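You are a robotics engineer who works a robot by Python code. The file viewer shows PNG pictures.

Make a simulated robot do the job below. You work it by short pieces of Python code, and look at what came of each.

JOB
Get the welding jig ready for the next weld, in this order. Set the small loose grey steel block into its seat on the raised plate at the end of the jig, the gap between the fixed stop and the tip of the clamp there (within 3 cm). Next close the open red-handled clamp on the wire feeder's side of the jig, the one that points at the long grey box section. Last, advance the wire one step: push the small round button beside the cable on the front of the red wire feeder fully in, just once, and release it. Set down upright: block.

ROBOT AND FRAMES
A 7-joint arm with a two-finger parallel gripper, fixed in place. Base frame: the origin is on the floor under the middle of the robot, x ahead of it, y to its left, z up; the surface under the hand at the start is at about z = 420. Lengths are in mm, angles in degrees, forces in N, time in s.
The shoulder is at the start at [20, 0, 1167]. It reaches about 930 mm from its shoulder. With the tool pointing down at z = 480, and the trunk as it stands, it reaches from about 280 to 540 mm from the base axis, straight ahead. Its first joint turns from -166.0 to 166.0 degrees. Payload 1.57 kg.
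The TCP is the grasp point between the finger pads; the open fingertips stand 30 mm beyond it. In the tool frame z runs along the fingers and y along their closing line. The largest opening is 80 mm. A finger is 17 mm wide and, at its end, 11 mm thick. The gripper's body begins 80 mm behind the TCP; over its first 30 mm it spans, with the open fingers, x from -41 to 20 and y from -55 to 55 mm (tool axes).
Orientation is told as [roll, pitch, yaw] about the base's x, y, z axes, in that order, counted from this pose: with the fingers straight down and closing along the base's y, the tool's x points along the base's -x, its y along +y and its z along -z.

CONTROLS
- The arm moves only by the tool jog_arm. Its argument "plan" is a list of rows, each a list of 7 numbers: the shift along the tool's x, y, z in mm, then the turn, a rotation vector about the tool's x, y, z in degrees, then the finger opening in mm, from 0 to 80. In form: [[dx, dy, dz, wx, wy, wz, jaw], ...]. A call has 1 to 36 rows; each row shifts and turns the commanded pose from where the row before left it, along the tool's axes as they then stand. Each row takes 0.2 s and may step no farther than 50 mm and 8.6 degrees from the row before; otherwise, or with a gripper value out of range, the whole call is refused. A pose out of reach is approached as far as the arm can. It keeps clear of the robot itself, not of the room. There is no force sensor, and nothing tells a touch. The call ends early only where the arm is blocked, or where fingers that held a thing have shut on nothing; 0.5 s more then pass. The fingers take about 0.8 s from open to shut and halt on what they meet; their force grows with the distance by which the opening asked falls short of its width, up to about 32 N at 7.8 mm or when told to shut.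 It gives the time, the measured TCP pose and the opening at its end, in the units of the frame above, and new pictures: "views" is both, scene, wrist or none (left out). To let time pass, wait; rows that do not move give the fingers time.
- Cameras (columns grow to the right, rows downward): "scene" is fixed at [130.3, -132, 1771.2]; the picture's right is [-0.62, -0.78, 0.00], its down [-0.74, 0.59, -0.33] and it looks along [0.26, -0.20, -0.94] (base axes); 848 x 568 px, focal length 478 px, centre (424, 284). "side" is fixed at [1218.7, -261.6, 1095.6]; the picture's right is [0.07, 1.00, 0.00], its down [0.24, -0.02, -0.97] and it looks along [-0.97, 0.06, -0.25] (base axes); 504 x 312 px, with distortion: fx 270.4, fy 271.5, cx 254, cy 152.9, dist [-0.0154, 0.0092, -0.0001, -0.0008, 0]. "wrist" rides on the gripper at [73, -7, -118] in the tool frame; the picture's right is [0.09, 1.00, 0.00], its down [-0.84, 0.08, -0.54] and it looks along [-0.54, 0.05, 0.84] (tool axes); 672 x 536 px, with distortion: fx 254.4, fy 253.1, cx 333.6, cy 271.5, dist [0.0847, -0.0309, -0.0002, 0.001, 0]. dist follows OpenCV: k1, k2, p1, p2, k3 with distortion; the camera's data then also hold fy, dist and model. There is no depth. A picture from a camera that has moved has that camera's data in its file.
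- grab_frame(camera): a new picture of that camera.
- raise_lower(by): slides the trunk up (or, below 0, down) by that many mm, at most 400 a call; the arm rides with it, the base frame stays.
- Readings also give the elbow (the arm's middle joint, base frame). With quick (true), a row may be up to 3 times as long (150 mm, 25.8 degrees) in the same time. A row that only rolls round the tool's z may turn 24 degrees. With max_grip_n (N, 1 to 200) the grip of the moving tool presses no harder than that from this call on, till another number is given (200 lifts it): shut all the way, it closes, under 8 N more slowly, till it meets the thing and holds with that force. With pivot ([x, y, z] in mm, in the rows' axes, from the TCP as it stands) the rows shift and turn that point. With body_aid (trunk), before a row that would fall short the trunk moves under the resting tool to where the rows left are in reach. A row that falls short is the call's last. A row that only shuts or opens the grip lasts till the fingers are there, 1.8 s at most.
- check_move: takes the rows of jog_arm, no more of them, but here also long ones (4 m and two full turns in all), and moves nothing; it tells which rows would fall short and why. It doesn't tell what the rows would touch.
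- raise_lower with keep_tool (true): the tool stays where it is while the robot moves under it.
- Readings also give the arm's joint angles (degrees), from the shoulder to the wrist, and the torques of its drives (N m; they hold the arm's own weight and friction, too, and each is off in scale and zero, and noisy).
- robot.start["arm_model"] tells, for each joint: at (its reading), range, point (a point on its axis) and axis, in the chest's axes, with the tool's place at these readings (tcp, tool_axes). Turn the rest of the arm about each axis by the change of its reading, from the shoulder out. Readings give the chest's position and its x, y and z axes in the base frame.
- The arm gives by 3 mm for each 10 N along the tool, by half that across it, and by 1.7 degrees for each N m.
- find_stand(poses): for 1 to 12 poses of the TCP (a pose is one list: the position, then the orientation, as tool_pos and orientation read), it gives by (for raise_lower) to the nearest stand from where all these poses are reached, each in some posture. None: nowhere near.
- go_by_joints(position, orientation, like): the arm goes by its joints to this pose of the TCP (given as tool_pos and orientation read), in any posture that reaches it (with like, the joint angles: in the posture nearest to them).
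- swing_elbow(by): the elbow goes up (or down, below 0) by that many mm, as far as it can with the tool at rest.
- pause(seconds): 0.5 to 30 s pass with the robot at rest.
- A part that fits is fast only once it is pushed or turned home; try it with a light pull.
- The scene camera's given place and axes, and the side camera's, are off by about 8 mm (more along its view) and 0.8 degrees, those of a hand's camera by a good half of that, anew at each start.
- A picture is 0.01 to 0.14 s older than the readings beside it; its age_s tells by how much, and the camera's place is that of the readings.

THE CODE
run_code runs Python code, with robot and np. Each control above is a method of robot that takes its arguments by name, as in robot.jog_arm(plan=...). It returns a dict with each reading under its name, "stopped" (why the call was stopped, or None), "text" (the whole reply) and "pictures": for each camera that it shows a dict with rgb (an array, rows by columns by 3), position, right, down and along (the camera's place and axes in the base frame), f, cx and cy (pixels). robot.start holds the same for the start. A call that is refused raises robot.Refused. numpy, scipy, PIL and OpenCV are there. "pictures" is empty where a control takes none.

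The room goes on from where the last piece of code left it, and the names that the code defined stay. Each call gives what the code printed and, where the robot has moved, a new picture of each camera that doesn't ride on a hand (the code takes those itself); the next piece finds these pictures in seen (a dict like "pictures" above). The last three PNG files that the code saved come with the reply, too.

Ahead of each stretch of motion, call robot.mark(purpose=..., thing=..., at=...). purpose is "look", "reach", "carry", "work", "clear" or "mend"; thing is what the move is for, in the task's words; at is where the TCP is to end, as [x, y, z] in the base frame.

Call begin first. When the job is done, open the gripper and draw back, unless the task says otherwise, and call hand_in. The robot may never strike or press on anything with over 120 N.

Request:
begin()

```text
The code runs in /workdir/runs/start0.
time_s: 0.0
tool_pos: [438.1, 148.7, 1104.1]
orientation: [-0.1, 0.1, 0.0]
finger_gap: 79.9
joint angles: [-18.5, 18.4, 1.2, 106.9, -0.5, 54.7, 20.0]
joint torques: [0.88, -11.71, -1.13, -6.47, -0.17, 0.15, -0.11]
elbow: [156.0, 46.4, 1498.1]
trunk travel left (down, up): [-347.0, 133.0]
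chest position: [-0.9, 0.2, 1166.4]
chest axes: [[1.0, 0.0, 0.0], [0.0, 1.0, 0.0], [0.0, 0.0, 1.0]]
at 0 s; pictures: scene, side
```

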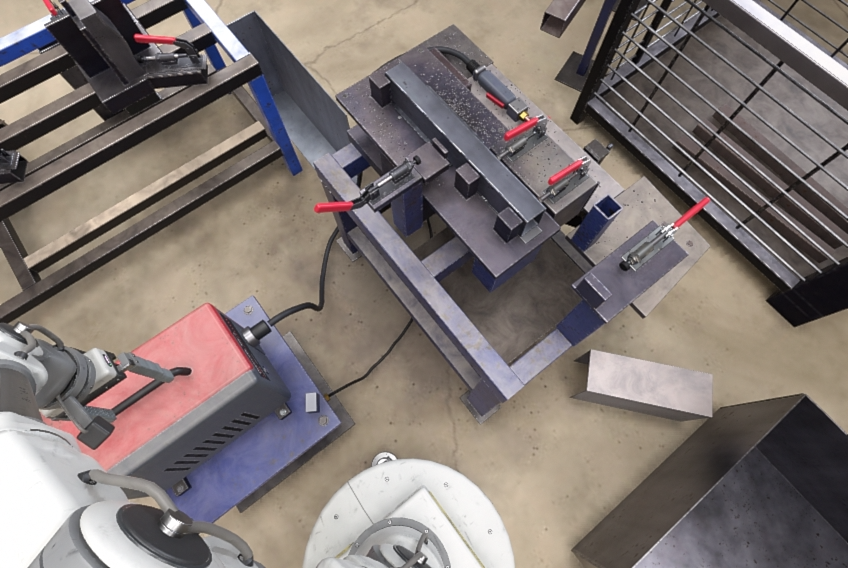

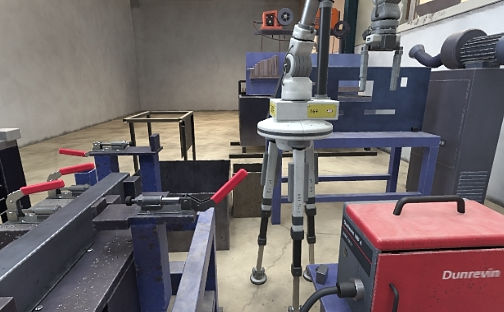

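```python
import cv2, json
from PIL import Image
print(robot.start.keys())
print(robot.start['text'])
print(robot.start['arm_model'])
P={}
for c in ['scene','side','wrist']:
    r=robot.grab_frame(camera=c)
    P[c]=r['pictures'][c]
    print(c,{k:v for k,v in P[c].items() if k!='rgb'})
Image.fromarray(P['wrist']['rgb']).save('w0.png')
def crop(p,x0,y0,x1,y1,s,name):
    im=Image.fromarray(p['rgb'] if isinstance(p,dict) else p).crop((x0,y0,x1,y1)).resize((int((x1-x0)*s),int((y1-y0)*s)),Image.BICUBIC)
    im.save(name)
crop(P['scene'],200,280,380,460,6,'a.png')
crop(P['scene'],550,170,730,350,6,'b.png')
```

```text
dict_keys(['stopped', 'text', 'time_s', 'tool_pos', 'orientation', 'finger_gap', 'joint angles', 'joint torques', 'elbow', 'trunk travel left (down, up)', 'chest position', 'chest axes', 'pictures', 'arm_model'])
time_s: 0.0
tool_pos: [438.1, 148.7, 1104.1]
orientation: [-0.1, 0.1, 0.0]
finger_gap: 79.9
joint angles: [-18.5, 18.4, 1.2, 106.9, -0.5, 54.7, 20.0]
joint torques: [0.88, -11.71, -1.13, -6.47, -0.17, 0.15, -0.11]
elbow: [156.0, 46.4, 1498.1]
trunk travel left (down, up): [-347.0, 133.0]
chest position: [-0.9, 0.2, 1166.4]
chest axes: [[1.0, 0.0, 0.0], [0.0, 1.0, 0.0], [0.0, 0.0, 1.0]]
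{'at': [-18.52, 18.41, 1.25, 106.94, -0.49, 54.66, 19.99], 'range': [[-164.0, 164.0], [-84.0, 118.0], [-147.0, 147.0], [2.0, 147.0], [-164.0, 164.0], [-115.0, 115.0], [-172.0, 172.0]], 'point': [[20.0, 0.0, -140.0], [20.0, 0.0, 0.0], [52.3, 10.8, 102.5], [158.3, 47.1, 330.8], [260.4, 83.9, 295.7], [437.7, 148.4, 162.0], [437.7, 148.4, 92.0]], 'axis': [[0.0, 0.0, -1.0], [-0.3176, 0.9482, 0.0], [0.2995, 0.1003, 0.9488], [-0.3371, 0.9414, 0.0069], [0.7666, 0.2787, -0.5785], [-0.3418, 0.9398, -0.0001], [0.0, -0.0001, -1.0]], 'slides': [False, False, False, False, False, False, False], 'tcp': [437.7, 148.4, -63.0], 'tool_axes': [[-1.0, 0.0, 0.0], [0.0, 1.0, -0.0001], [0.0, -0.0001, -1.0]]}
scene {'position': array([ 130.3, -132. , 1771.2]), 'right': array([-0.6227, -0.7825,  0.    ]), 'down': array([-0.739 ,  0.5881, -0.3286]), 'along': array([ 0.2572, -0.2046, -0.9445]), 'f': 478.4, 'cx': 424.0, 'cy': 284.0, 'age_s': 0.075}
side {'position': array([1218.7, -261.6, 1095.6]), 'right': array([0.0666, 0.9978, 0.    ]), 'down': array([ 0.2449, -0.0163, -0.9694]), 'along': array([-0.9673,  0.0646, -0.2455]), 'f': 270.4, 'cx': 254.0, 'cy': 152.9, 'fy': 271.5, 'dist': array([-0.0154,  0.0092, -0.0001, -0.0008,  0.    ]), 'model': 'radial', 'age_s': 0.098}
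wrist {'position': array([ 363.7,  141.6, 1222.1]), 'right': array([-9.160e-02,  9.958e-01, -3.000e-04]), 'down': array([0.8368, 0.0772, 0.5421]), 'along': array([ 0.5398,  0.0494, -0.8404]), 'f': 254.4, 'cx': 333.6, 'cy': 271.5, 'fy': 253.1, 'dist': array([ 0.0847, -0.0309, -0.0002,  0.001 ,  0.    ]), 'model': 'radial', 'age_s': 0.024}
at 0 s; pictures: w0.png, a.png, b.png
```

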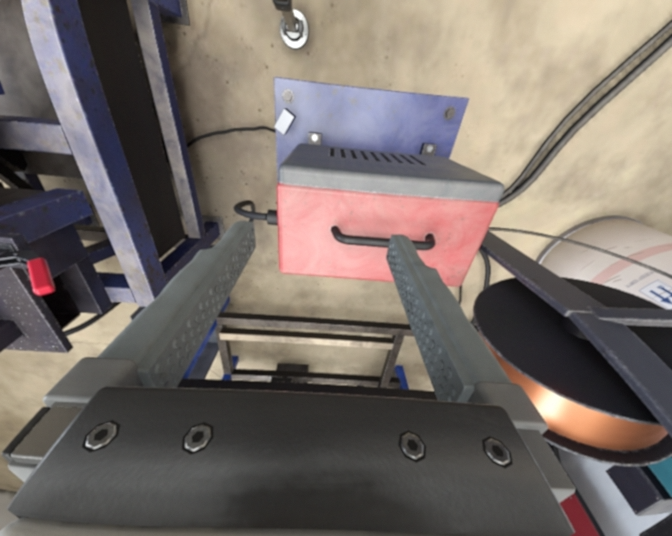

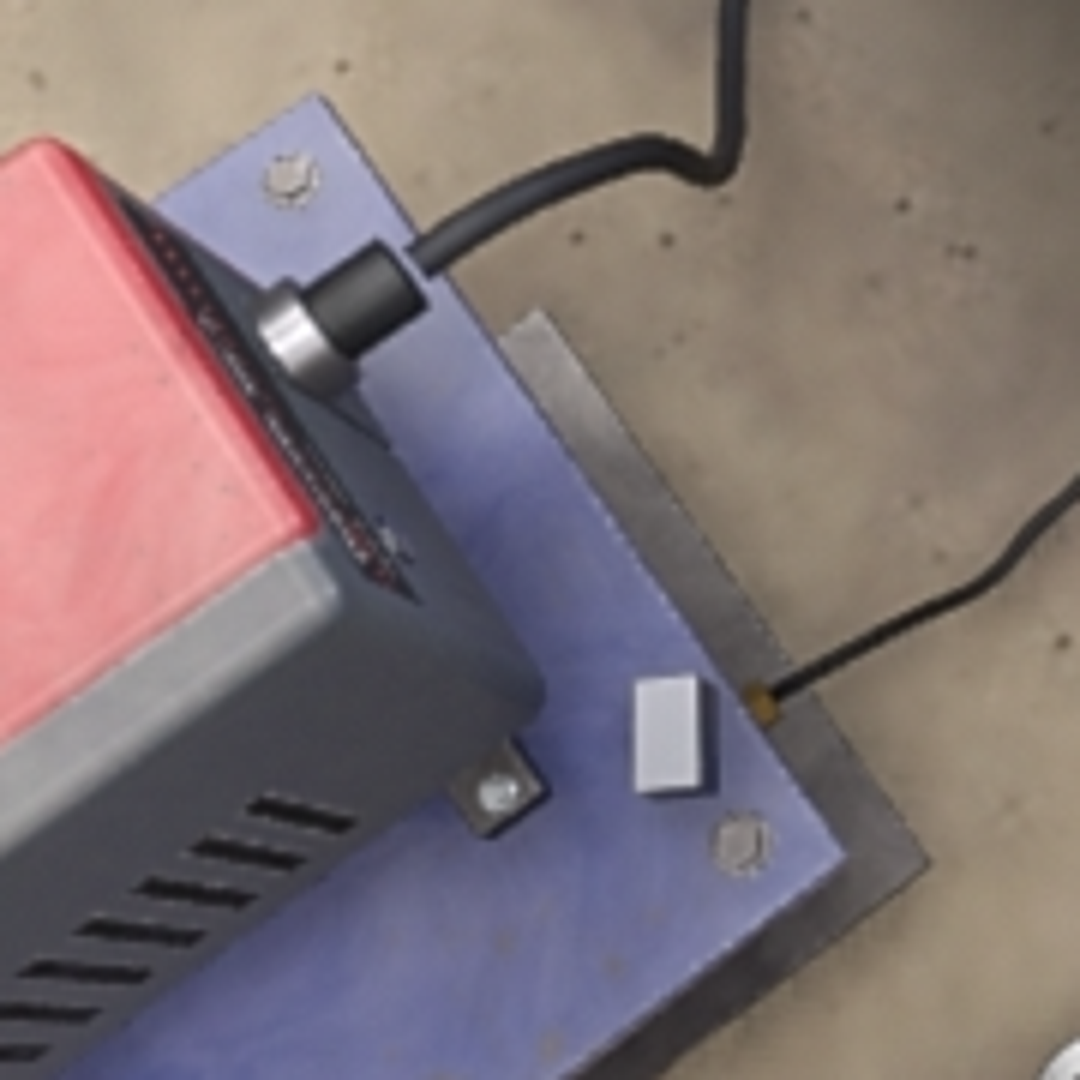

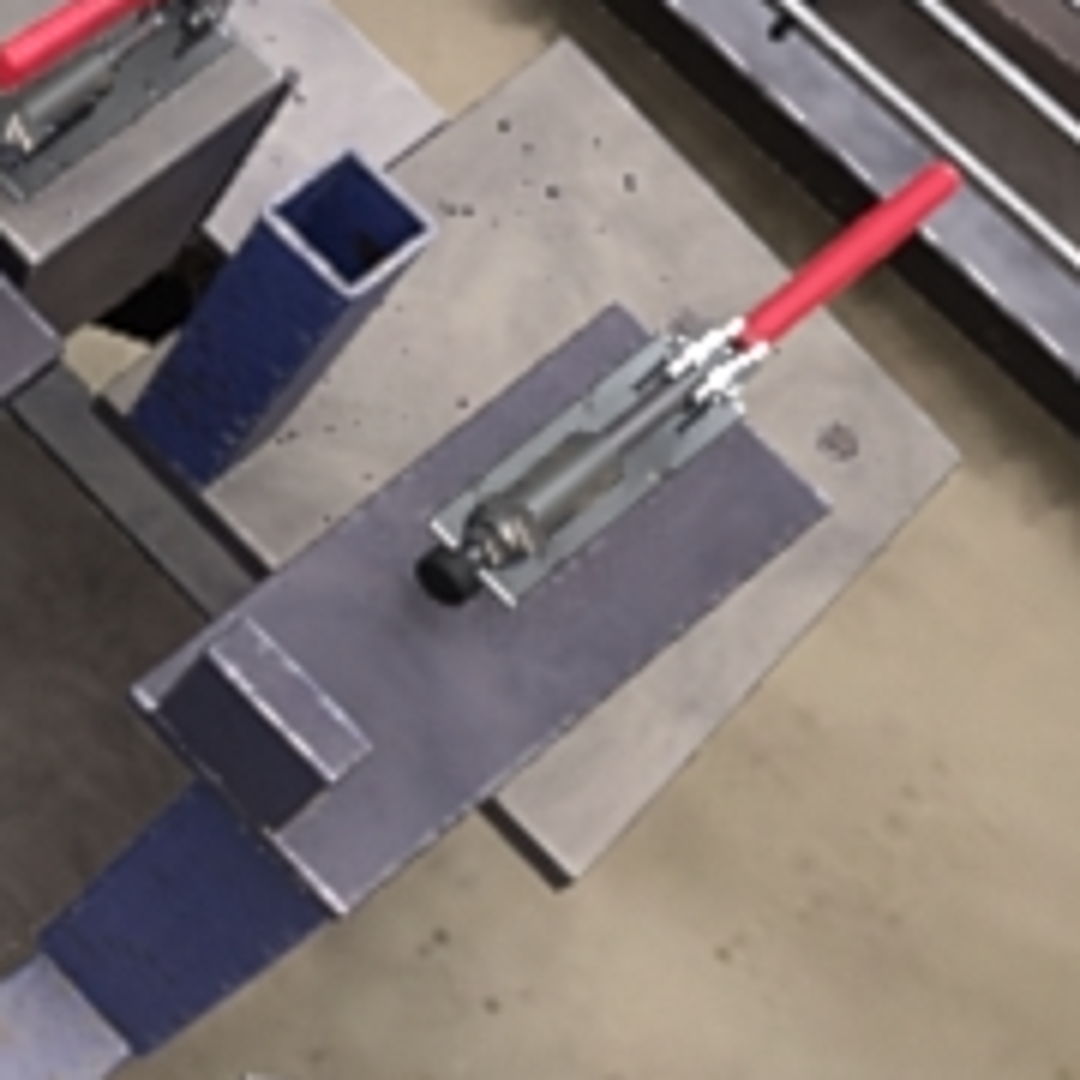

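```python
crop(P['side'],0,120,260,312,5,'a.png')
crop(P['side'],280,180,504,312,6,'b.png')
crop(P['wrist'],220,60,380,240,6,'c.png')
```

```text
at 0 s; pictures: a.png, b.png, c.png
```

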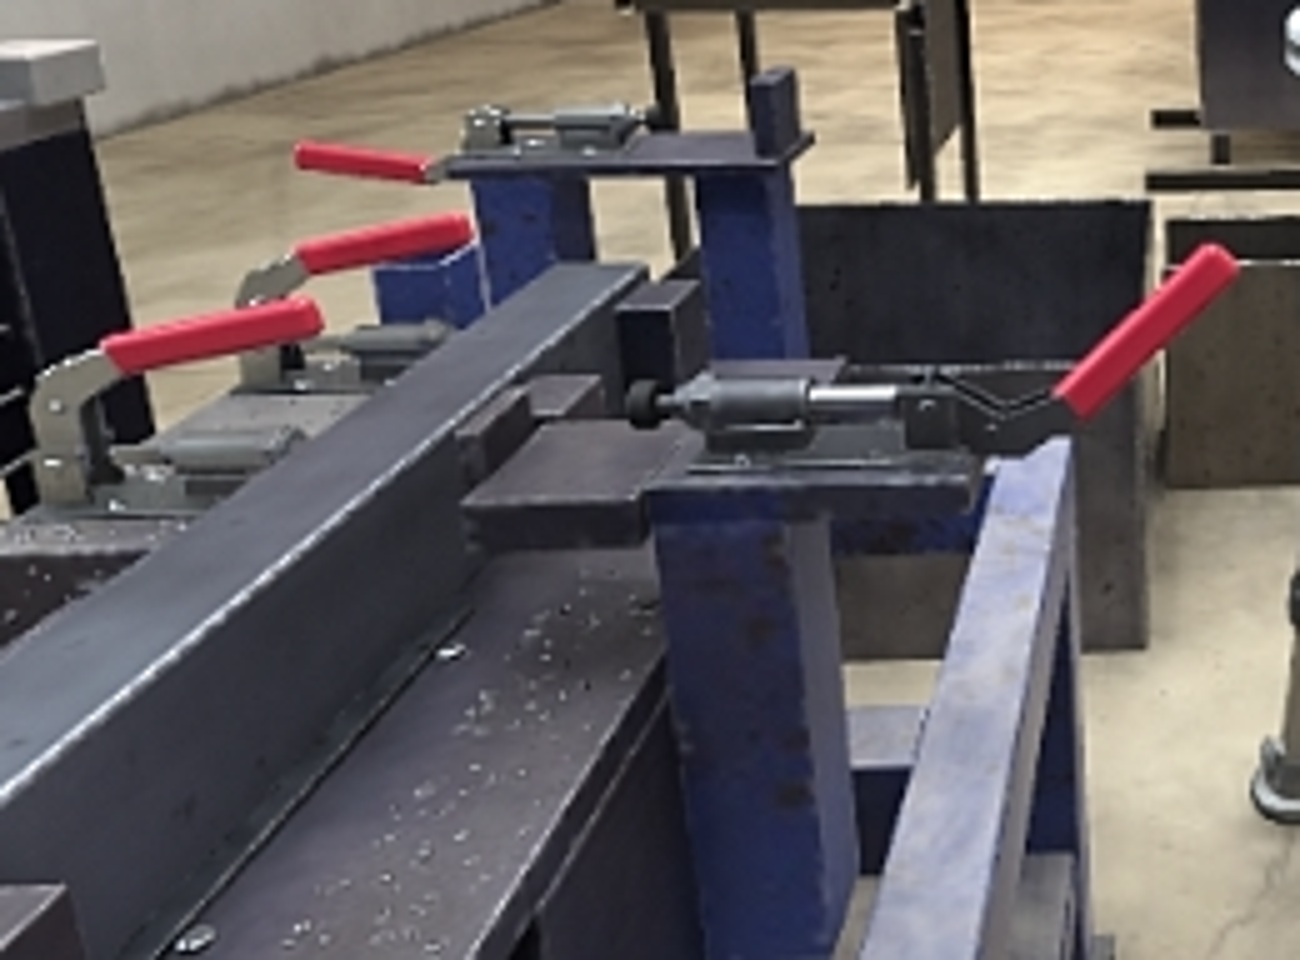

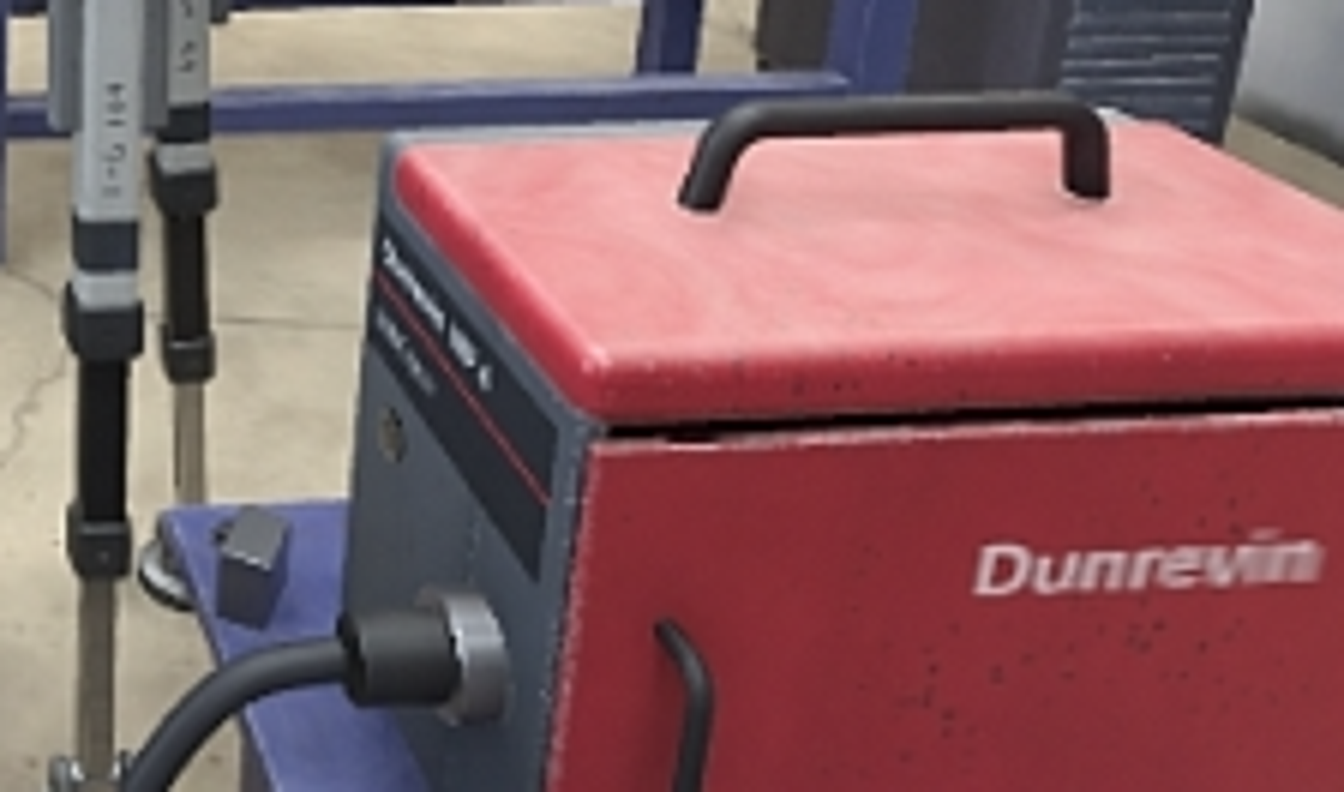

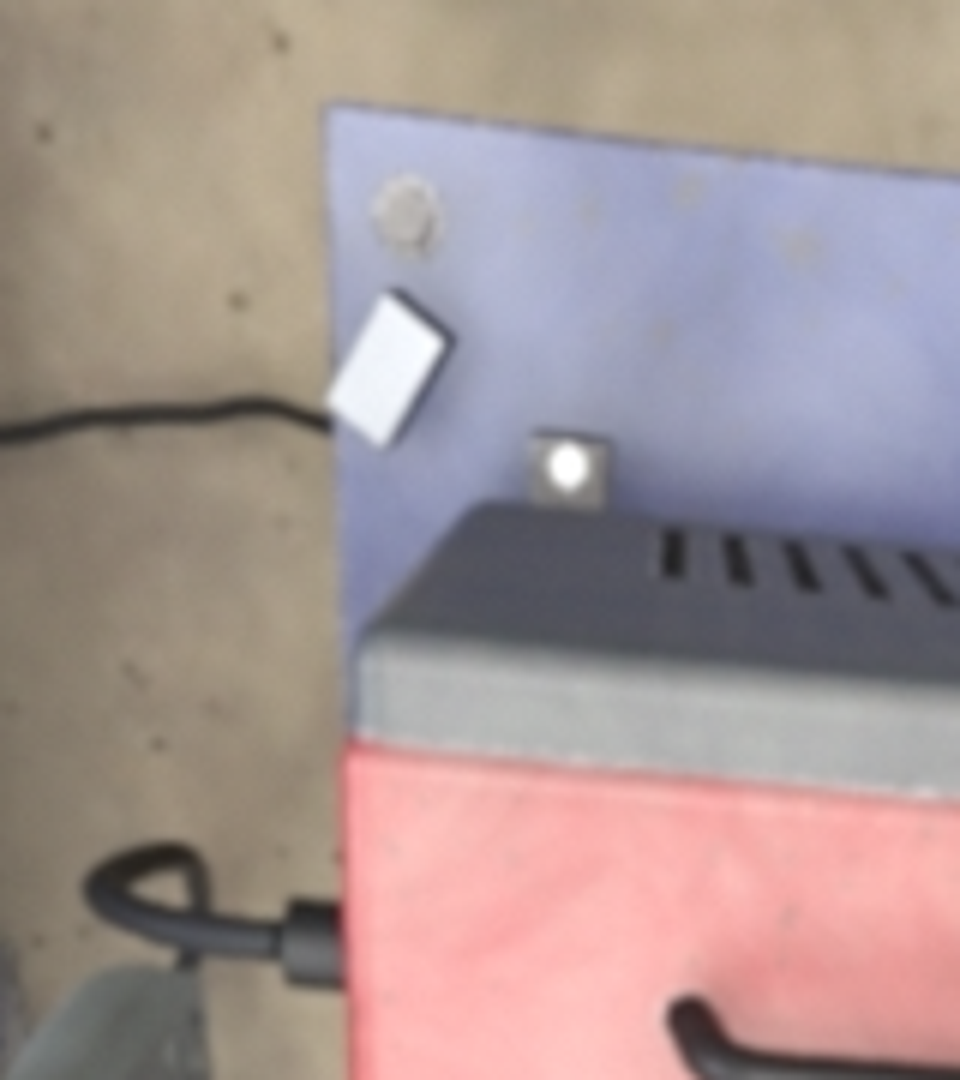

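```python
crop(P['scene'],300,120,480,250,7,'a.png')
crop(P['scene'],480,90,640,230,7,'b.png')
crop(P['side'],110,160,260,230,9,'c.png')
```

```text
at 0 s; pictures: a.png, b.png, c.png
```

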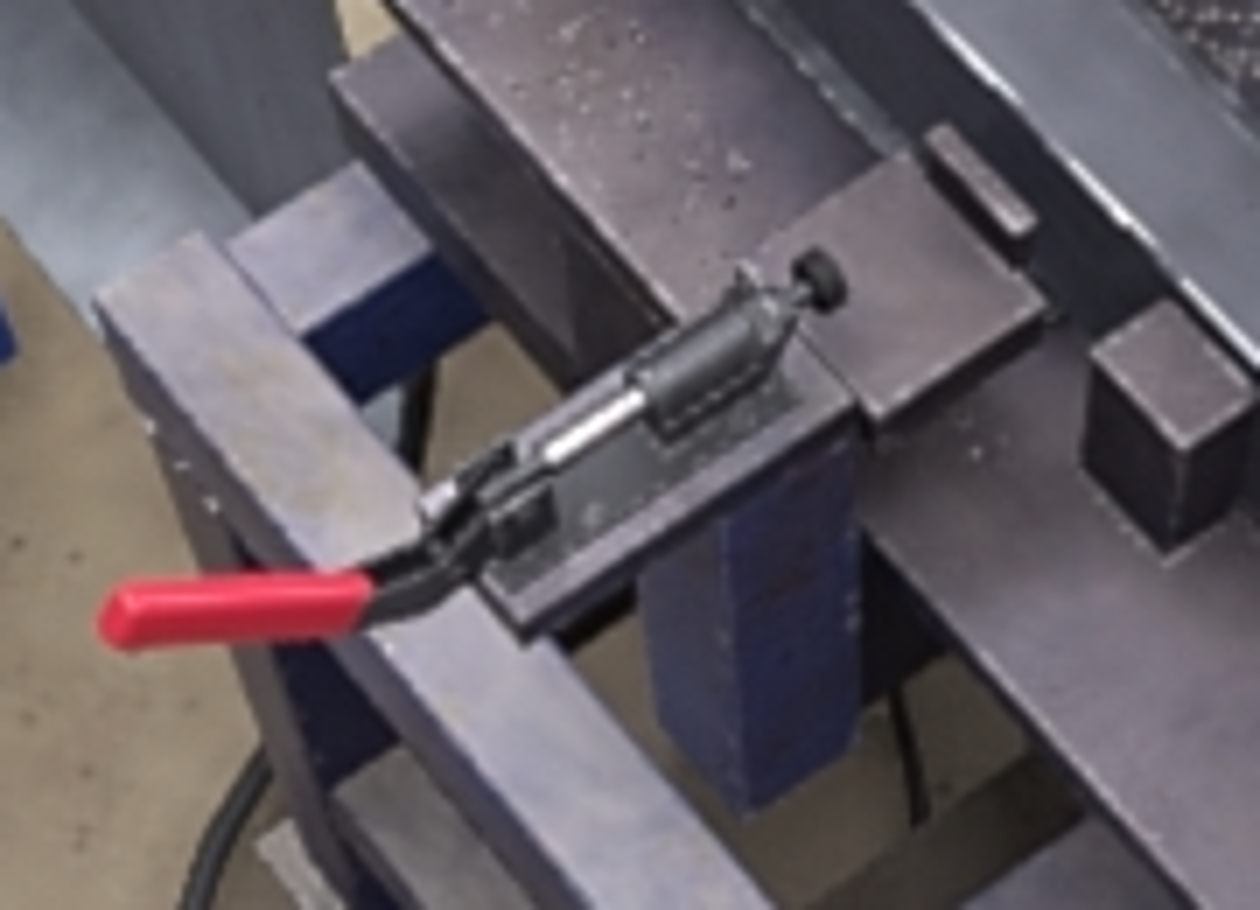

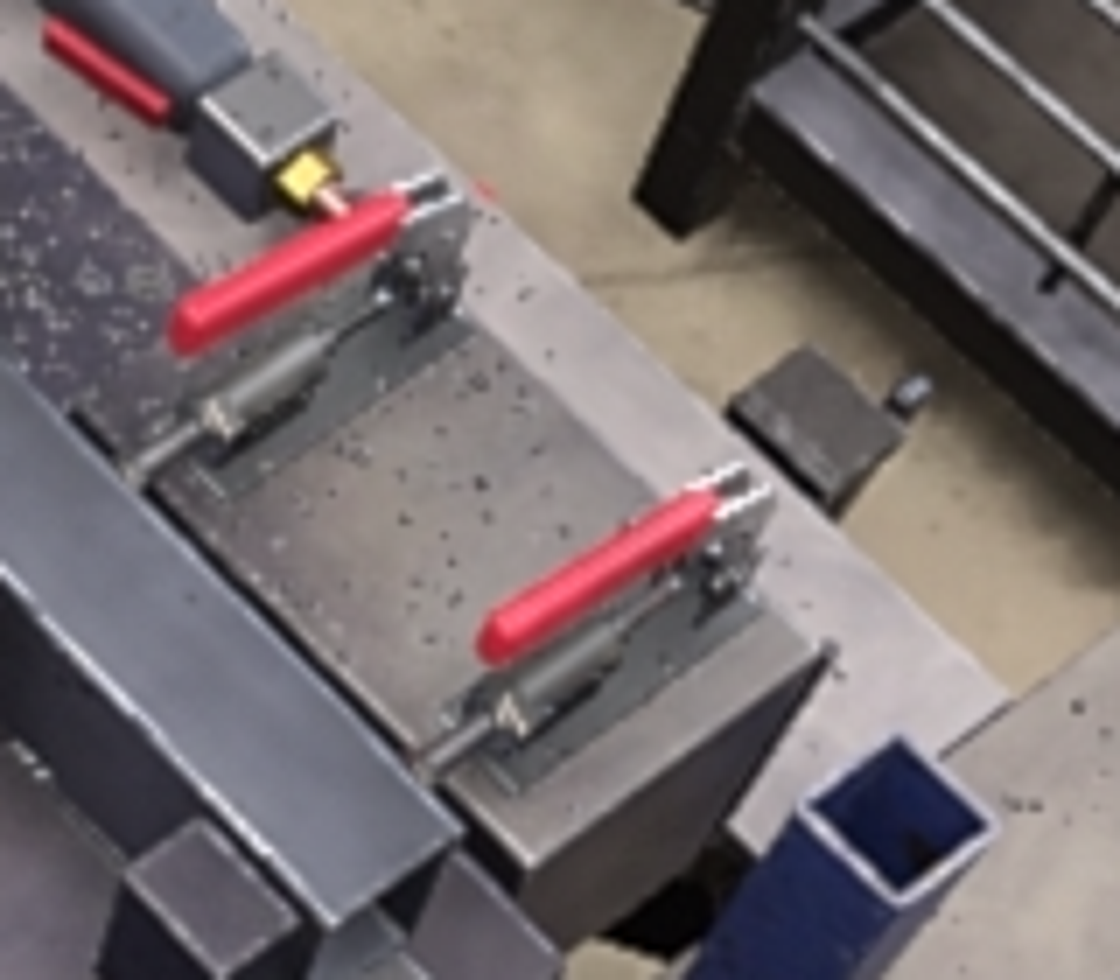

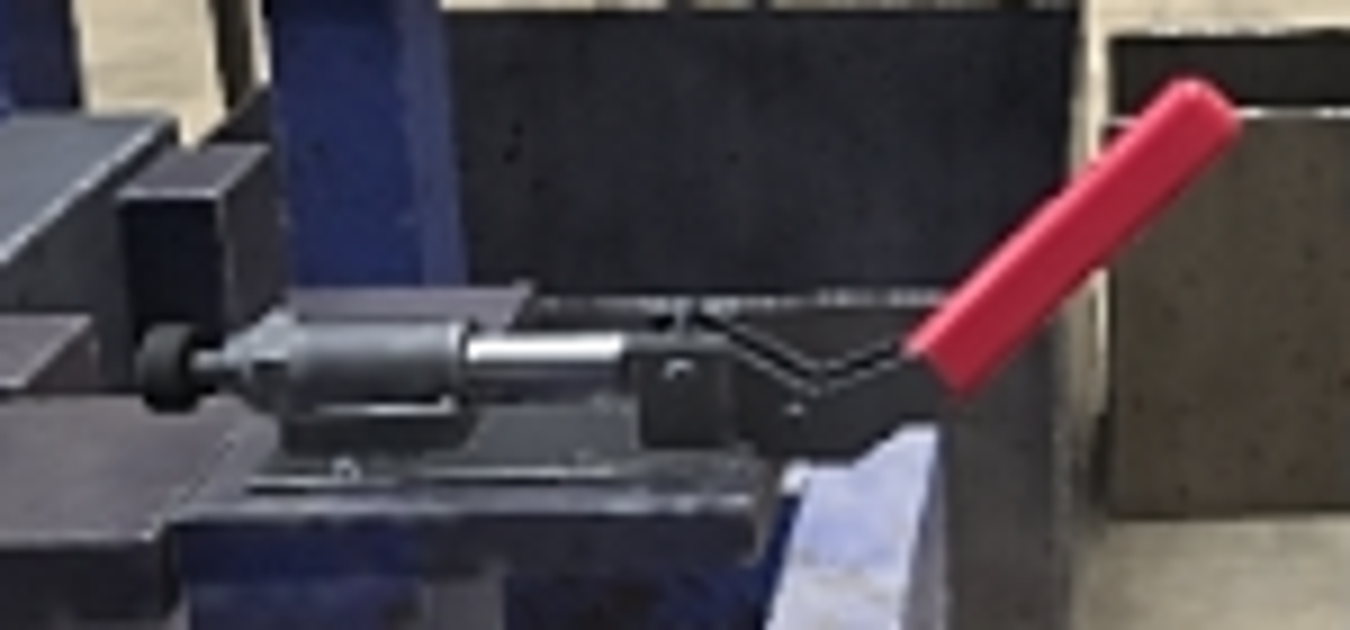

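```python
from scipy.spatial.transform import Rotation as Rot
from scipy.optimize import least_squares
np.set_printoptions(precision=1,suppress=True,linewidth=160)
def Kd(p):
    K=np.array([[p['f'],0,p['cx']],[0,p.get('fy',p['f']),p['cy']],[0,0,1.]])
    return K,np.array(p.get('dist',np.zeros(5)),float)
def Rc(p):
    R=np.array([p['right'],p['down'],p['along']],float)
    u,s,v=np.linalg.svd(R); return u@v
def ray(p,uv):
    K,d=Kd(p)
    n=cv2.undistortPointsIter(np.array([[uv]],float),K,d,None,None,(3,100,1e-9))[0,0]
    v=Rc(p).T@np.array([n[0],n[1],1]); return np.array(p['position'],float),v/np.linalg.norm(v)
def proj(p,X):
    K,d=Kd(p); X=np.atleast_2d(np.array(X,float))
    Xc=(X-p['position'])@Rc(p).T
    return cv2.projectPoints(Xc,np.zeros(3),np.zeros(3),K,d)[0][:,0]
def onplane(p,uv,val,ax=2):
    o,v=ray(p,uv); return o+v*(val-o[ax])/v[ax]
def tri(obs):
    A=np.zeros((3,3));b=np.zeros(3);rs=[ray(p,uv) for p,uv in obs]
    for o,v in rs:
        M=np.eye(3)-np.outer(v,v);A+=M;b+=M@o
    X=np.linalg.solve(A,b)
    return X,np.array([np.linalg.norm(np.cross(X-o,v)) for o,v in rs])
def c(x0,y0,s): return lambda u,v:(x0+u/s,y0+v/s)
S,D,W=P['scene'],P['side'],P['wrist']
sa=c(200,280,6);sb=c(550,170,6);da=c(0,120,5);db=c(280,180,6);wc=c(220,60,6);sc=c(300,120,7);sd=c(480,90,7);dc=c(110,160,9)
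pts={
'plate corner':[(S,sa(846,855)),(D,db(165,510)),(W,wc(326,103))],
'bolt':[(S,sa(741,845)),(W,wc(406,212))],
'footbolt':[(S,sa(498,792)),(W,wc(568,466))],
'b1':[(S,sa(700,788)),(W,wc(390,292)),(D,db(243,508))],
'b2':[(S,sa(637,792)),(W,wc(445,340)),(D,db(288,520))],
'b3':[(S,sa(636,680)),(W,wc(383,449)),(D,db(270,570))],
'b4':[(S,sa(697,675)),(W,wc(328,402)),(D,db(220,555))],
'button':[(S,sa(393,543)),(D,db(391,433))],
'handle tip':[(S,sc(112,615)),(D,dc(1212,97))],
'handle base':[(S,sc(365,600)),(D,dc(932,372))],
'clamp pad':[(S,sc(820,280)),(D,dc(168,367))],
'end handle tip':[(S,sb(953,172)),(D,da(297,155))],
'end handle base':[(S,sb(755,335)),(D,da(428,170))],
'end pad':[(S,sb(447,573)),(D,da(665,118))],
'stop top front-right':[(S,sb(210,652)),(D,da(775,76))],
'stop top front-left':[(S,sb(247,620)),(D,da(752,76))],
'stop top back-right':[(S,sb(333,780)),(D,da(795,67))],
'rplate front right':[(S,sb(133,690)),(D,da(785,162))],
'rplate back right':[(S,sb(341,912)),(D,da(815,132))],
'closed1 tip':[(S,sd(178,330)),(D,da(320,313))],
'closed1 base':[(S,sd(402,210)),(D,da(108,355))],
'closed2 tip':[(S,sd(487,640)),(D,da(470,228))],
'closed2 base':[(S,sd(712,505)),(D,da(302,262))],
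'conn':[(S,sa(410,268)),(D,db(345,660)),(W,wc(283,942))],
'feeder top corner':[(S,sa(48,148)),(D,db(595,360)),(W,(281,272))],
'shelf corner':[(S,sc(905,152)),(D,da(463,503))],
'box end':[(S,sd(332,922)),(D,da(645,266))],
}
for k,o in pts.items(): print(k,*tri(o))
```

```text
plate corner [327.9  -0.8 422.6] [1.4 6.6 6.7]
bolt [356.9  29.6 450.2] [2.3 2.3]
footbolt [439.   99.4 464.7] [1.3 1.3]
b1 [386.   29.6 464.9] [2.3 6.  6.6]
b2 [400.9  52.1 466.5] [1.6 6.2 6.8]
b3 [442.3  26.2 466.3] [2.5 6.7 8.2]
b4 [427.1   3.  465.7] [2.2 6.2 6.9]
button [516.2  59.8 601.2] [4.3 4.3]
handle tip [ 630.6 -246.8  905.2] [3.2 3.2]
handle base [ 627.5 -321.2  831.4] [4.2 4.2]
clamp pad [ 628.1 -509.   837.3] [1.1 1.1]
end handle tip [ 150.4 -948.   843.2] [3. 3.]
end handle base [ 151.1 -851.1  830. ] [2.7 2.7]
end pad [ 154.  -667.1  871.3] [1. 1.]
stop top front-right [ 181.8 -569.1  907.5] [1.4 1.4]
stop top front-left [ 182.2 -586.1  907.8] [1.4 1.4]
stop top back-right [ 127.  -569.6  905. ] [0.8 0.8]
rplate front right [ 191.6 -567.4  843.8] [1.7 1.7]
rplate back right [  92.5 -568.3  844.2] [0.1 0.1]
closed1 tip [ 542.8 -698.3  853.5] [2.2 2.2]
closed1 base [ 542.  -804.1  832.4] [3.7 3.7]
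closed2 tip [ 395.7 -696.7  854. ] [1.9 1.9]
closed2 base [ 392.7 -801.3  833.4] [1.8 1.8]
conn [626.3  -6.4 567. ] [4.4 7.9 6. ]
feeder top corner [679.2  58.  745.4] [7.  8.6 5.2]
shelf corner [ 665.1 -574.6  809.3] [1.5 1.5]
box end [ 362.  -609.5  817.1] [0.8 0.8]
at 0 s; pictures: none, as the robot has not moved
```

```python
R0=np.array([[-1,0,0],[0,1,0],[0,0,-1.]])
def ori2R(o): return Rot.from_euler('xyz',o,degrees=True).as_matrix()@R0
def R2ori(R): return Rot.from_matrix(R@R0.T).as_euler('xyz',degrees=True)
st=robot.start
p0=np.array(st['tool_pos']);Rs=ori2R(st['orientation'])
def cropm(p,x0,y0,x1,y1,s,name,X=None,uv=None):
    im=np.array(Image.fromarray(p['rgb']).crop((x0,y0,x1,y1)).resize((int((x1-x0)*s),int((y1-y0)*s)),Image.BICUBIC))
    if X is not None: uv=proj(p,X)
    if uv is not None:
        for i,(u,v) in enumerate(uv):
            q=(int(round((u-x0)*s)),int(round((v-y0)*s)))
            cv2.drawMarker(im,q,(0,255,0),cv2.MARKER_CROSS,9,1); cv2.putText(im,str(i),(q[0]+5,q[1]-5),0,0.4,(255,255,0),1)
    Image.fromarray(im).save(name)
tips=np.array([[sx*8.5,sy*y,30] for sy in(-1,1) for y in (40,51) for sx in (-1,1)])
Xt=p0+tips@Rs.T
cropm(S,50,330,200,460,8,'a.png',Xt)
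cropm(D,340,20,420,110,11,'b.png',Xt)
cropm(W,180,190,480,330,4,'c.png',Xt)
```

```text
at 0 s; pictures: a.png, b.png, c.png
```

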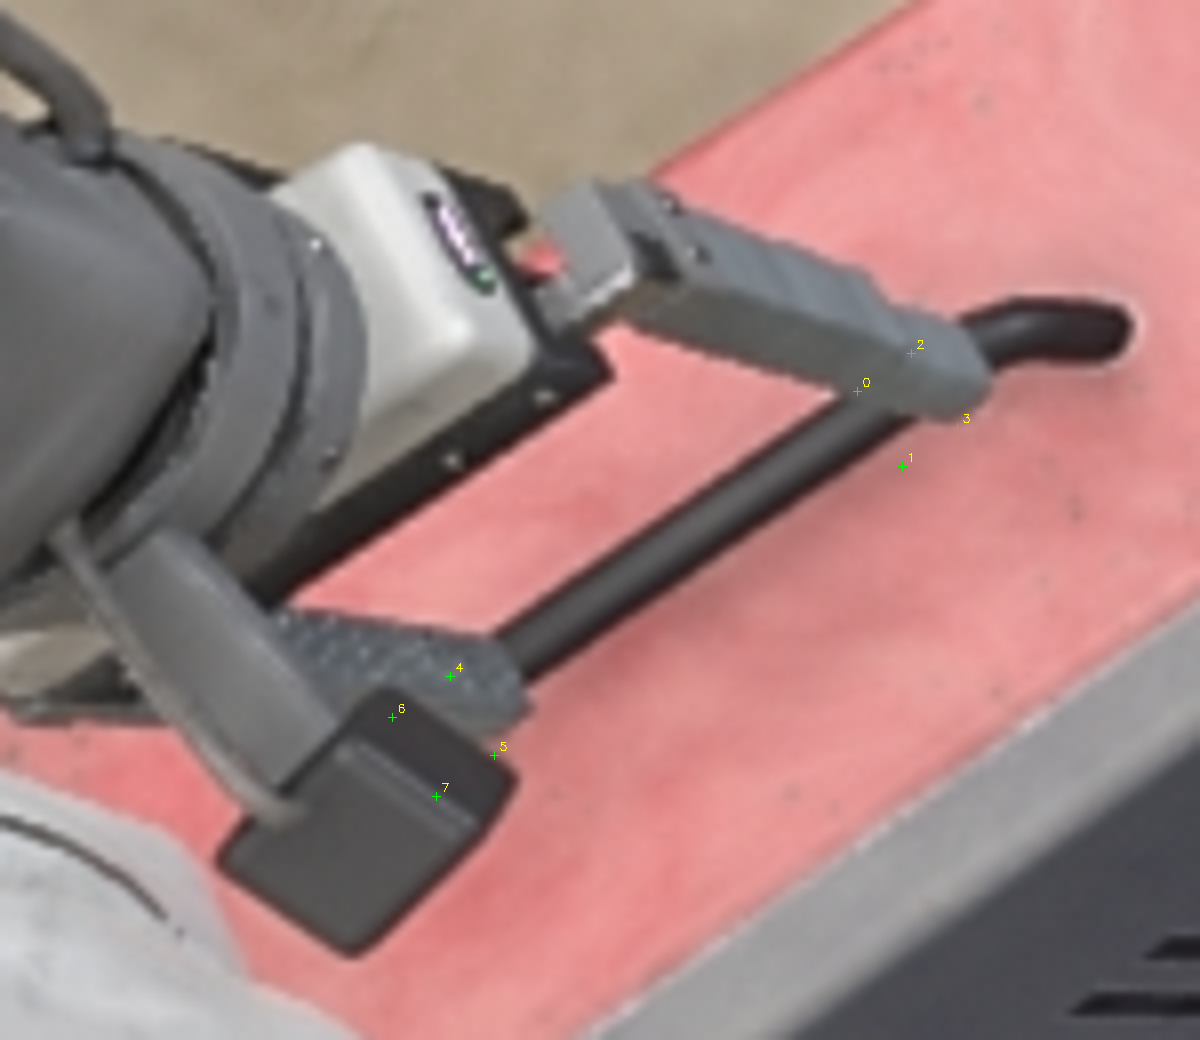

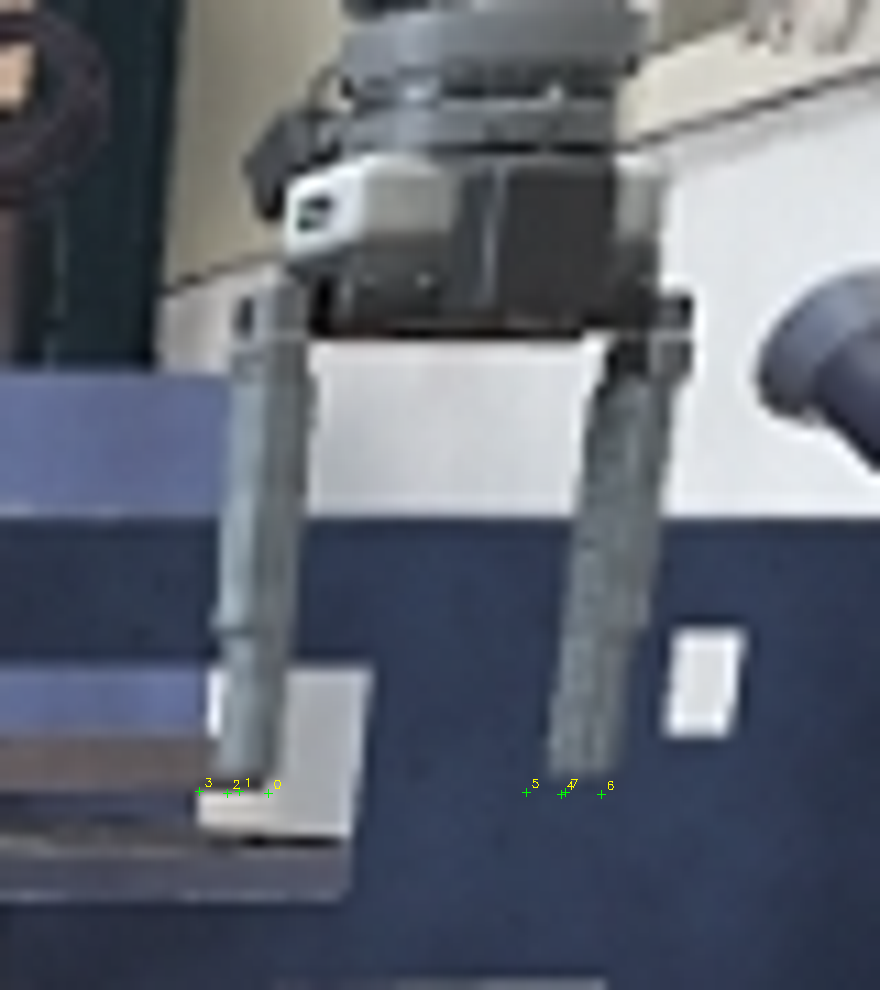

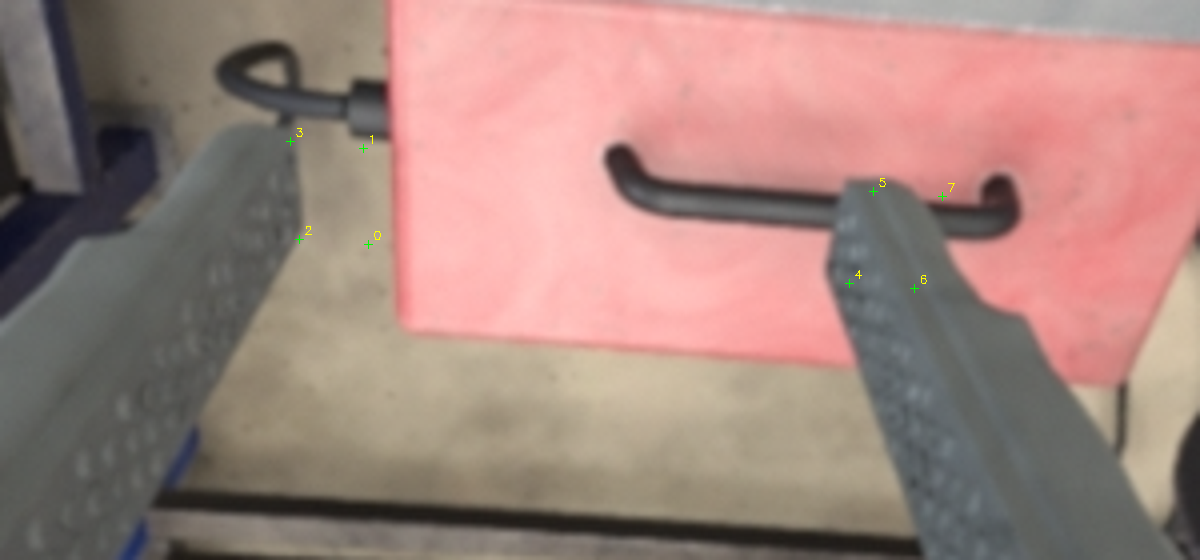

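```python
IM={'S':('scene',S),'D':('side',D),'W0':('wrist',W)}
def corr(p,x):
    R=Rc(p); q=dict(p)
    q['position']=np.array(p['position'],float)+R.T@x[:3]
    R2=Rot.from_rotvec(np.radians(x[3:6])).as_matrix()@R
    q['right'],q['down'],q['along']=R2
    return q
CI={'scene':0,'side':1,'wrist':2}
cal=np.zeros((3,6))
def cam(i,cl=None):
    cl=cal if cl is None else cl
    return corr(IM[i][1],cl[CI[IM[i][0]]])
nm={id(S):'S',id(D):'D',id(W):'W0'}
OBS={k:[(nm[id(p)],uv,0.7) for p,uv in o] for k,o in pts.items()}
for k in ['feeder top corner','conn','button','end pad']: OBS[k]=[(i,uv,2.0) for i,uv,s in OBS[k]]
ga=c(50,330,8);gb=c(340,20,11);gc=c(180,190,4)
def T(pos,R,v): return np.array(pos)+R@np.array(v,float)
KNOWN=[('S',ga(517,673),T(p0,Rs,[0,40,30]),1.5),('S',ga(975,358),T(p0,Rs,[0,-51,30]),2.0),
('D',gb(250,777),T(p0,Rs,[0,-45.5,30]),0.7),('D',gb(584,778),T(p0,Rs,[0,45.5,30]),0.7),
('W0',gc(296,178),T(p0,Rs,[0,-40,30]),2.5),('W0',gc(836,225),T(p0,Rs,[0,40,30]),2.5)]
PRI=[('plate corner',2,420,3)]
def BA(verbose=True):
    global cal,PT
    names=list(OBS)
    X0=np.array([tri([(cam(i),uv) for i,uv,s in OBS[k]])[0] for k in names])
    byim={}
    for j,k in enumerate(names):
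        for i,uv,s in OBS[k]: byim.setdefault(i,[]).append((j,uv,s))
    sig=np.array([[6,6,10,.6,.6,.6],[6,6,10,.6,.6,.6],[3.5,3.5,6,.4,.4,.4]])
    def f(x):
        cl=x[:18].reshape(3,6);X=x[18:].reshape(-1,3);r=[(cl/sig).ravel()]
        cs={i:cam(i,cl) for i in IM if i in byim or any(k[0]==i for k in KNOWN)}
        for i,l in byim.items():
            r.append(((proj(cs[i],X[[a[0] for a in l]])-np.array([a[1] for a in l]))/np.array([a[2] for a in l])[:,None]).ravel())
        for i,uv,Y,s in KNOWN: r.append((proj(cs[i],Y)[0]-uv)/s)
        r.append([(X[names.index(k),a]-v)/s for k,a,v,s in PRI])
        return np.concatenate(r)
    res=least_squares(f,np.r_[cal.ravel(),X0.ravel()],loss='soft_l1',f_scale=1.5,x_scale='jac',max_nfev=60)
    cal=res.x[:18].reshape(3,6);PT=dict(zip(names,res.x[18:].reshape(-1,3)))
    print('cost',res.cost);print(np.array2string(cal,precision=2))
    if verbose:
        for k in names: print(k,PT[k],' '.join('%s:%.1f'%(i,np.linalg.norm(proj(cam(i),PT[k])[0]-uv)) for i,uv,s in OBS[k]))
        for i,uv,Y,s in KNOWN: print('known',i,proj(cam(i),Y)[0]-uv)
BA()
def tiltR(yaw,tilt):  # lean the hand toward tool +x (camera side)
    return ori2R([0,0,yaw])@Rot.from_euler('y',-tilt,degrees=True).as_matrix()
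print(tiltR(57,15))
for k,uv in [('feeder bottom corner',sa(545,690)),('bolt2',sa(288,178)),('plate far corner',sa(318,93))]: print(k,onplane(cam('S'),uv,420))
print('feeder near top',tri([(cam('S'),sa(330,603)),(cam('W0'),wc(365,645))]))
print('rail',tri([(cam('S'),(524,384)),(cam('D'),da(1040,440))]),tri([(cam('S'),(507,399)),(cam('D'),da(1070,438))]))
```

```text
cost 9.169170013864699
[[-0.52  6.22 -7.06 -0.41  0.28  0.35]
 [ 0.39  2.36  4.4   0.09  0.16  0.17]
 [ 5.85  1.6  10.12 -0.2  -0.27 -0.13]]
plate corner [330.2   3.8 419.9] S:0.2 D:0.2 W0:0.1
bolt [361.8  37.4 432.9] S:0.2 W0:0.1
footbolt [444.2 108.5 450.6] S:0.1 W0:0.1
b1 [388.4  34.5 462.5] S:0.3 W0:0.3 D:0.3
b2 [402.8  57.  464.5] S:0.2 W0:0.0 D:0.2
b3 [444.3  31.  464.1] S:0.1 W0:0.2 D:0.3
b4 [429.4   8.  463.4] S:0.1 W0:0.1 D:0.2
button [517.8  61.7 601.6] S:0.2 D:0.3
handle tip [ 637.5 -244.5  903.8] S:0.2 D:0.2
handle base [ 634.9 -318.8  831.1] S:0.7 D:0.8
clamp pad [ 636.6 -505.6  837.3] S:0.4 D:0.4
end handle tip [ 156.4 -949.2  840.3] S:0.1 D:0.1
end handle base [ 156.8 -852.1  826.6] S:0.0 D:0.0
end pad [ 158.7 -669.2  868.1] S:0.5 D:0.9
stop top front-right [ 185.9 -569.6  902.9] S:0.2 D:0.4
stop top front-left [ 186.4 -586.7  903.2] S:0.2 D:0.4
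stop top back-right [ 130.5 -570.8  900.2] S:0.1 D:0.2
rplate front right [ 196.3 -569.2  840.4] S:0.4 D:0.9
rplate back right [  96.2 -569.9  839.9] S:0.1 D:0.1
closed1 tip [ 550.8 -695.4  852.8] S:0.1 D:0.1
closed1 base [ 550.1 -800.8  832.1] S:0.2 D:0.2
closed2 tip [ 402.7 -695.5  851.9] S:0.0 D:0.0
closed2 base [ 400.  -799.9  832.1] S:0.4 D:0.4
conn [628.   -0.8 565.3] S:0.1 D:0.1 W0:0.1
feeder top corner [679.5  63.8 743.8] S:0.9 D:0.4 W0:0.7
shelf corner [ 673.7 -570.3  810.3] S:0.2 D:0.2
box end [ 368.7 -608.5  814.8] S:0.0 D:0.0
known S [-0.1  0.9]
known S [-0.1  0.5]
known D [0. 0.]
known D [-0.1  0.1]
known W0 [1.9 1.1]
known W0 [-0.9  0.1]
[[-0.5 -0.8  0.1]
 [-0.8  0.5  0.2]
 [-0.3  0.  -1. ]]
feeder bottom corner [477.3  71.9 420. ]
bolt2 [764.3  37.2 420. ]
plate far corner [793.1   2.6 420. ]
feeder near top (array([465.7,  68.3, 744.3]), array([0.1, 0.1]))
rail (array([ 102.4, -408.2,  563.1]), array([14.7, 14.7])) (array([ 101. , -366.8,  560. ]), array([0.7, 0.7]))
at 0 s; pictures: none, as the robot has not moved
```

```python
from scipy.spatial.transform import Slerp, RotationSpline
from scipy.interpolate import CubicSpline
AM=robot.start['arm_model']
def fk(q,chest=(-0.9,0.2,1166.4)):
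    R=np.eye(3);t=np.zeros(3);pts=[]
    for j in range(7):
        a=np.array(AM['axis'][j]);a=a/np.linalg.norm(a);p=np.array(AM['point'][j]);pts.append(R@p+t+chest)
        Rj=Rot.from_rotvec(a*np.radians(q[j]-AM['at'][j])).as_matrix()
        t=R@(p-Rj@p)+t;R=R@Rj
    return R@np.array(AM['tcp'])+t+chest,R@np.array(AM['tool_axes']).T,np.array(pts)
def rows_from(poses,p,R):
    rows=[]
    for q,Q,j in poses:
        rows.append([*map(float,R.T@(q-p)),*map(float,Rot.from_matrix(R.T@Q).as_rotvec(degrees=True)),float(j)]);p,R=q,Q
    return rows
def path(way,step=40,ang=7.5,blend=60,ease=True):
    # way: list of (pos,R,jaw), first = current; corners rounded
    Ps=np.array([w[0] for w in way],float);Rr=Rot.from_matrix([w[1] for w in way]);J=np.array([w[2] for w in way],float)
    L=[max(np.linalg.norm(Ps[i+1]-Ps[i]),np.degrees((Rr[i].inv()*Rr[i+1]).magnitude())*step/ang,1e-3) for i in range(len(way)-1)]
    s=np.r_[0,np.cumsum(L)];sl=Slerp(s,Rr)
    def lin(u): u=min(max(u,0),s[-1]); return np.array([np.interp(u,s,Ps[:,k]) for k in range(3)]),sl(u)
    def mix(a,b,t): return a[0]*(1-t)+b[0]*t,a[1]*Rot.from_rotvec((a[1].inv()*b[1]).as_rotvec()*t)
    def at(u):
        for i in range(1,len(way)-1):
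            b=min(blend,L[i-1]/2,L[i]/2)
            if abs(u-s[i])<b:
                t=(u-s[i]+b)/(2*b);A,B,C=lin(s[i]-b),lin(s[i]),lin(s[i]+b);return mix(mix(A,B,t),mix(B,C,t),t)
        return lin(u)
    n=max(1,int(np.ceil(s[-1]/step)))
    w=np.ones(n)
    if ease and n>=2: w=np.r_[0.5,np.ones(n-1),0.5]
    us=np.cumsum(w)/w.sum()*s[-1]
    out=[]
    for u in us:
        p,r=at(u);out.append((p,r.as_matrix(),float(np.interp(u,s,J))))
    return out
cur=[p0.copy(),ori2R([0,0,0]),80.]
def chk(poses,start=None):
    r=robot.check_move(plan=rows_from(poses,cur[0],cur[1]));print(r['text'])
last=None
def run(poses,**kw):
    global last
    r=robot.jog_arm(plan=rows_from(poses,cur[0],cur[1]),**kw);last=r
    print(r['text'])
    pm,Rm=np.array(r['tool_pos']),ori2R(r['orientation'])
    print('err',pm-poses[-1][0],Rot.from_matrix(Rm@poses[-1][1].T).as_rotvec(degrees=True))
    if r['stopped']: cur[:]=[pm,Rm,poses[-1][2]]
    else: cur[:]=list(poses[-1])
    return r
def pose(p,R): return [*map(float,p),*map(float,R2ori(R))]
def frame(z,y):
    z=np.array(z,float);z/=np.linalg.norm(z);y=np.array(y,float);y-=z*(y@z);y/=np.linalg.norm(y);return np.column_stack([np.cross(y,z),y,z])
Rp=tiltR(57.5,15);Rq=tiltR(-90,15)
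print(robot.find_stand(poses=[pose([416,33,455],Rp)])['text'])
print(robot.find_stand(poses=[pose([416,33,455],Rp),pose([158,-615,875],Rq),pose([158,-600,980],Rq)])['text'])
def line(p1,a,b,p2,c_,d):
    o1,u=ray(p1,a);_,v=ray(p1,b);o2,w=ray(p2,c_);_,z=ray(p2,d);n=np.cross(w,z)
    return [o1+k*((o2-o1)@n)/(k@n) for k in (u,v)]
print('rail edge',line(cam('S'),sc(98,300),(507,399),cam('D'),da(1070,440),da(988,958)))
crop(S,300,140,620,430,4,'a.png')
crop(W,0,0,260,380,3,'b.png')
```

```text
by: -100.0
by: -100.0
rail edge [array([ 691.4, -289.8,  959.4]), array([  99.6, -380.2,  488.5])]
at 0 s; pictures: scene, side, a.png, b.png
```

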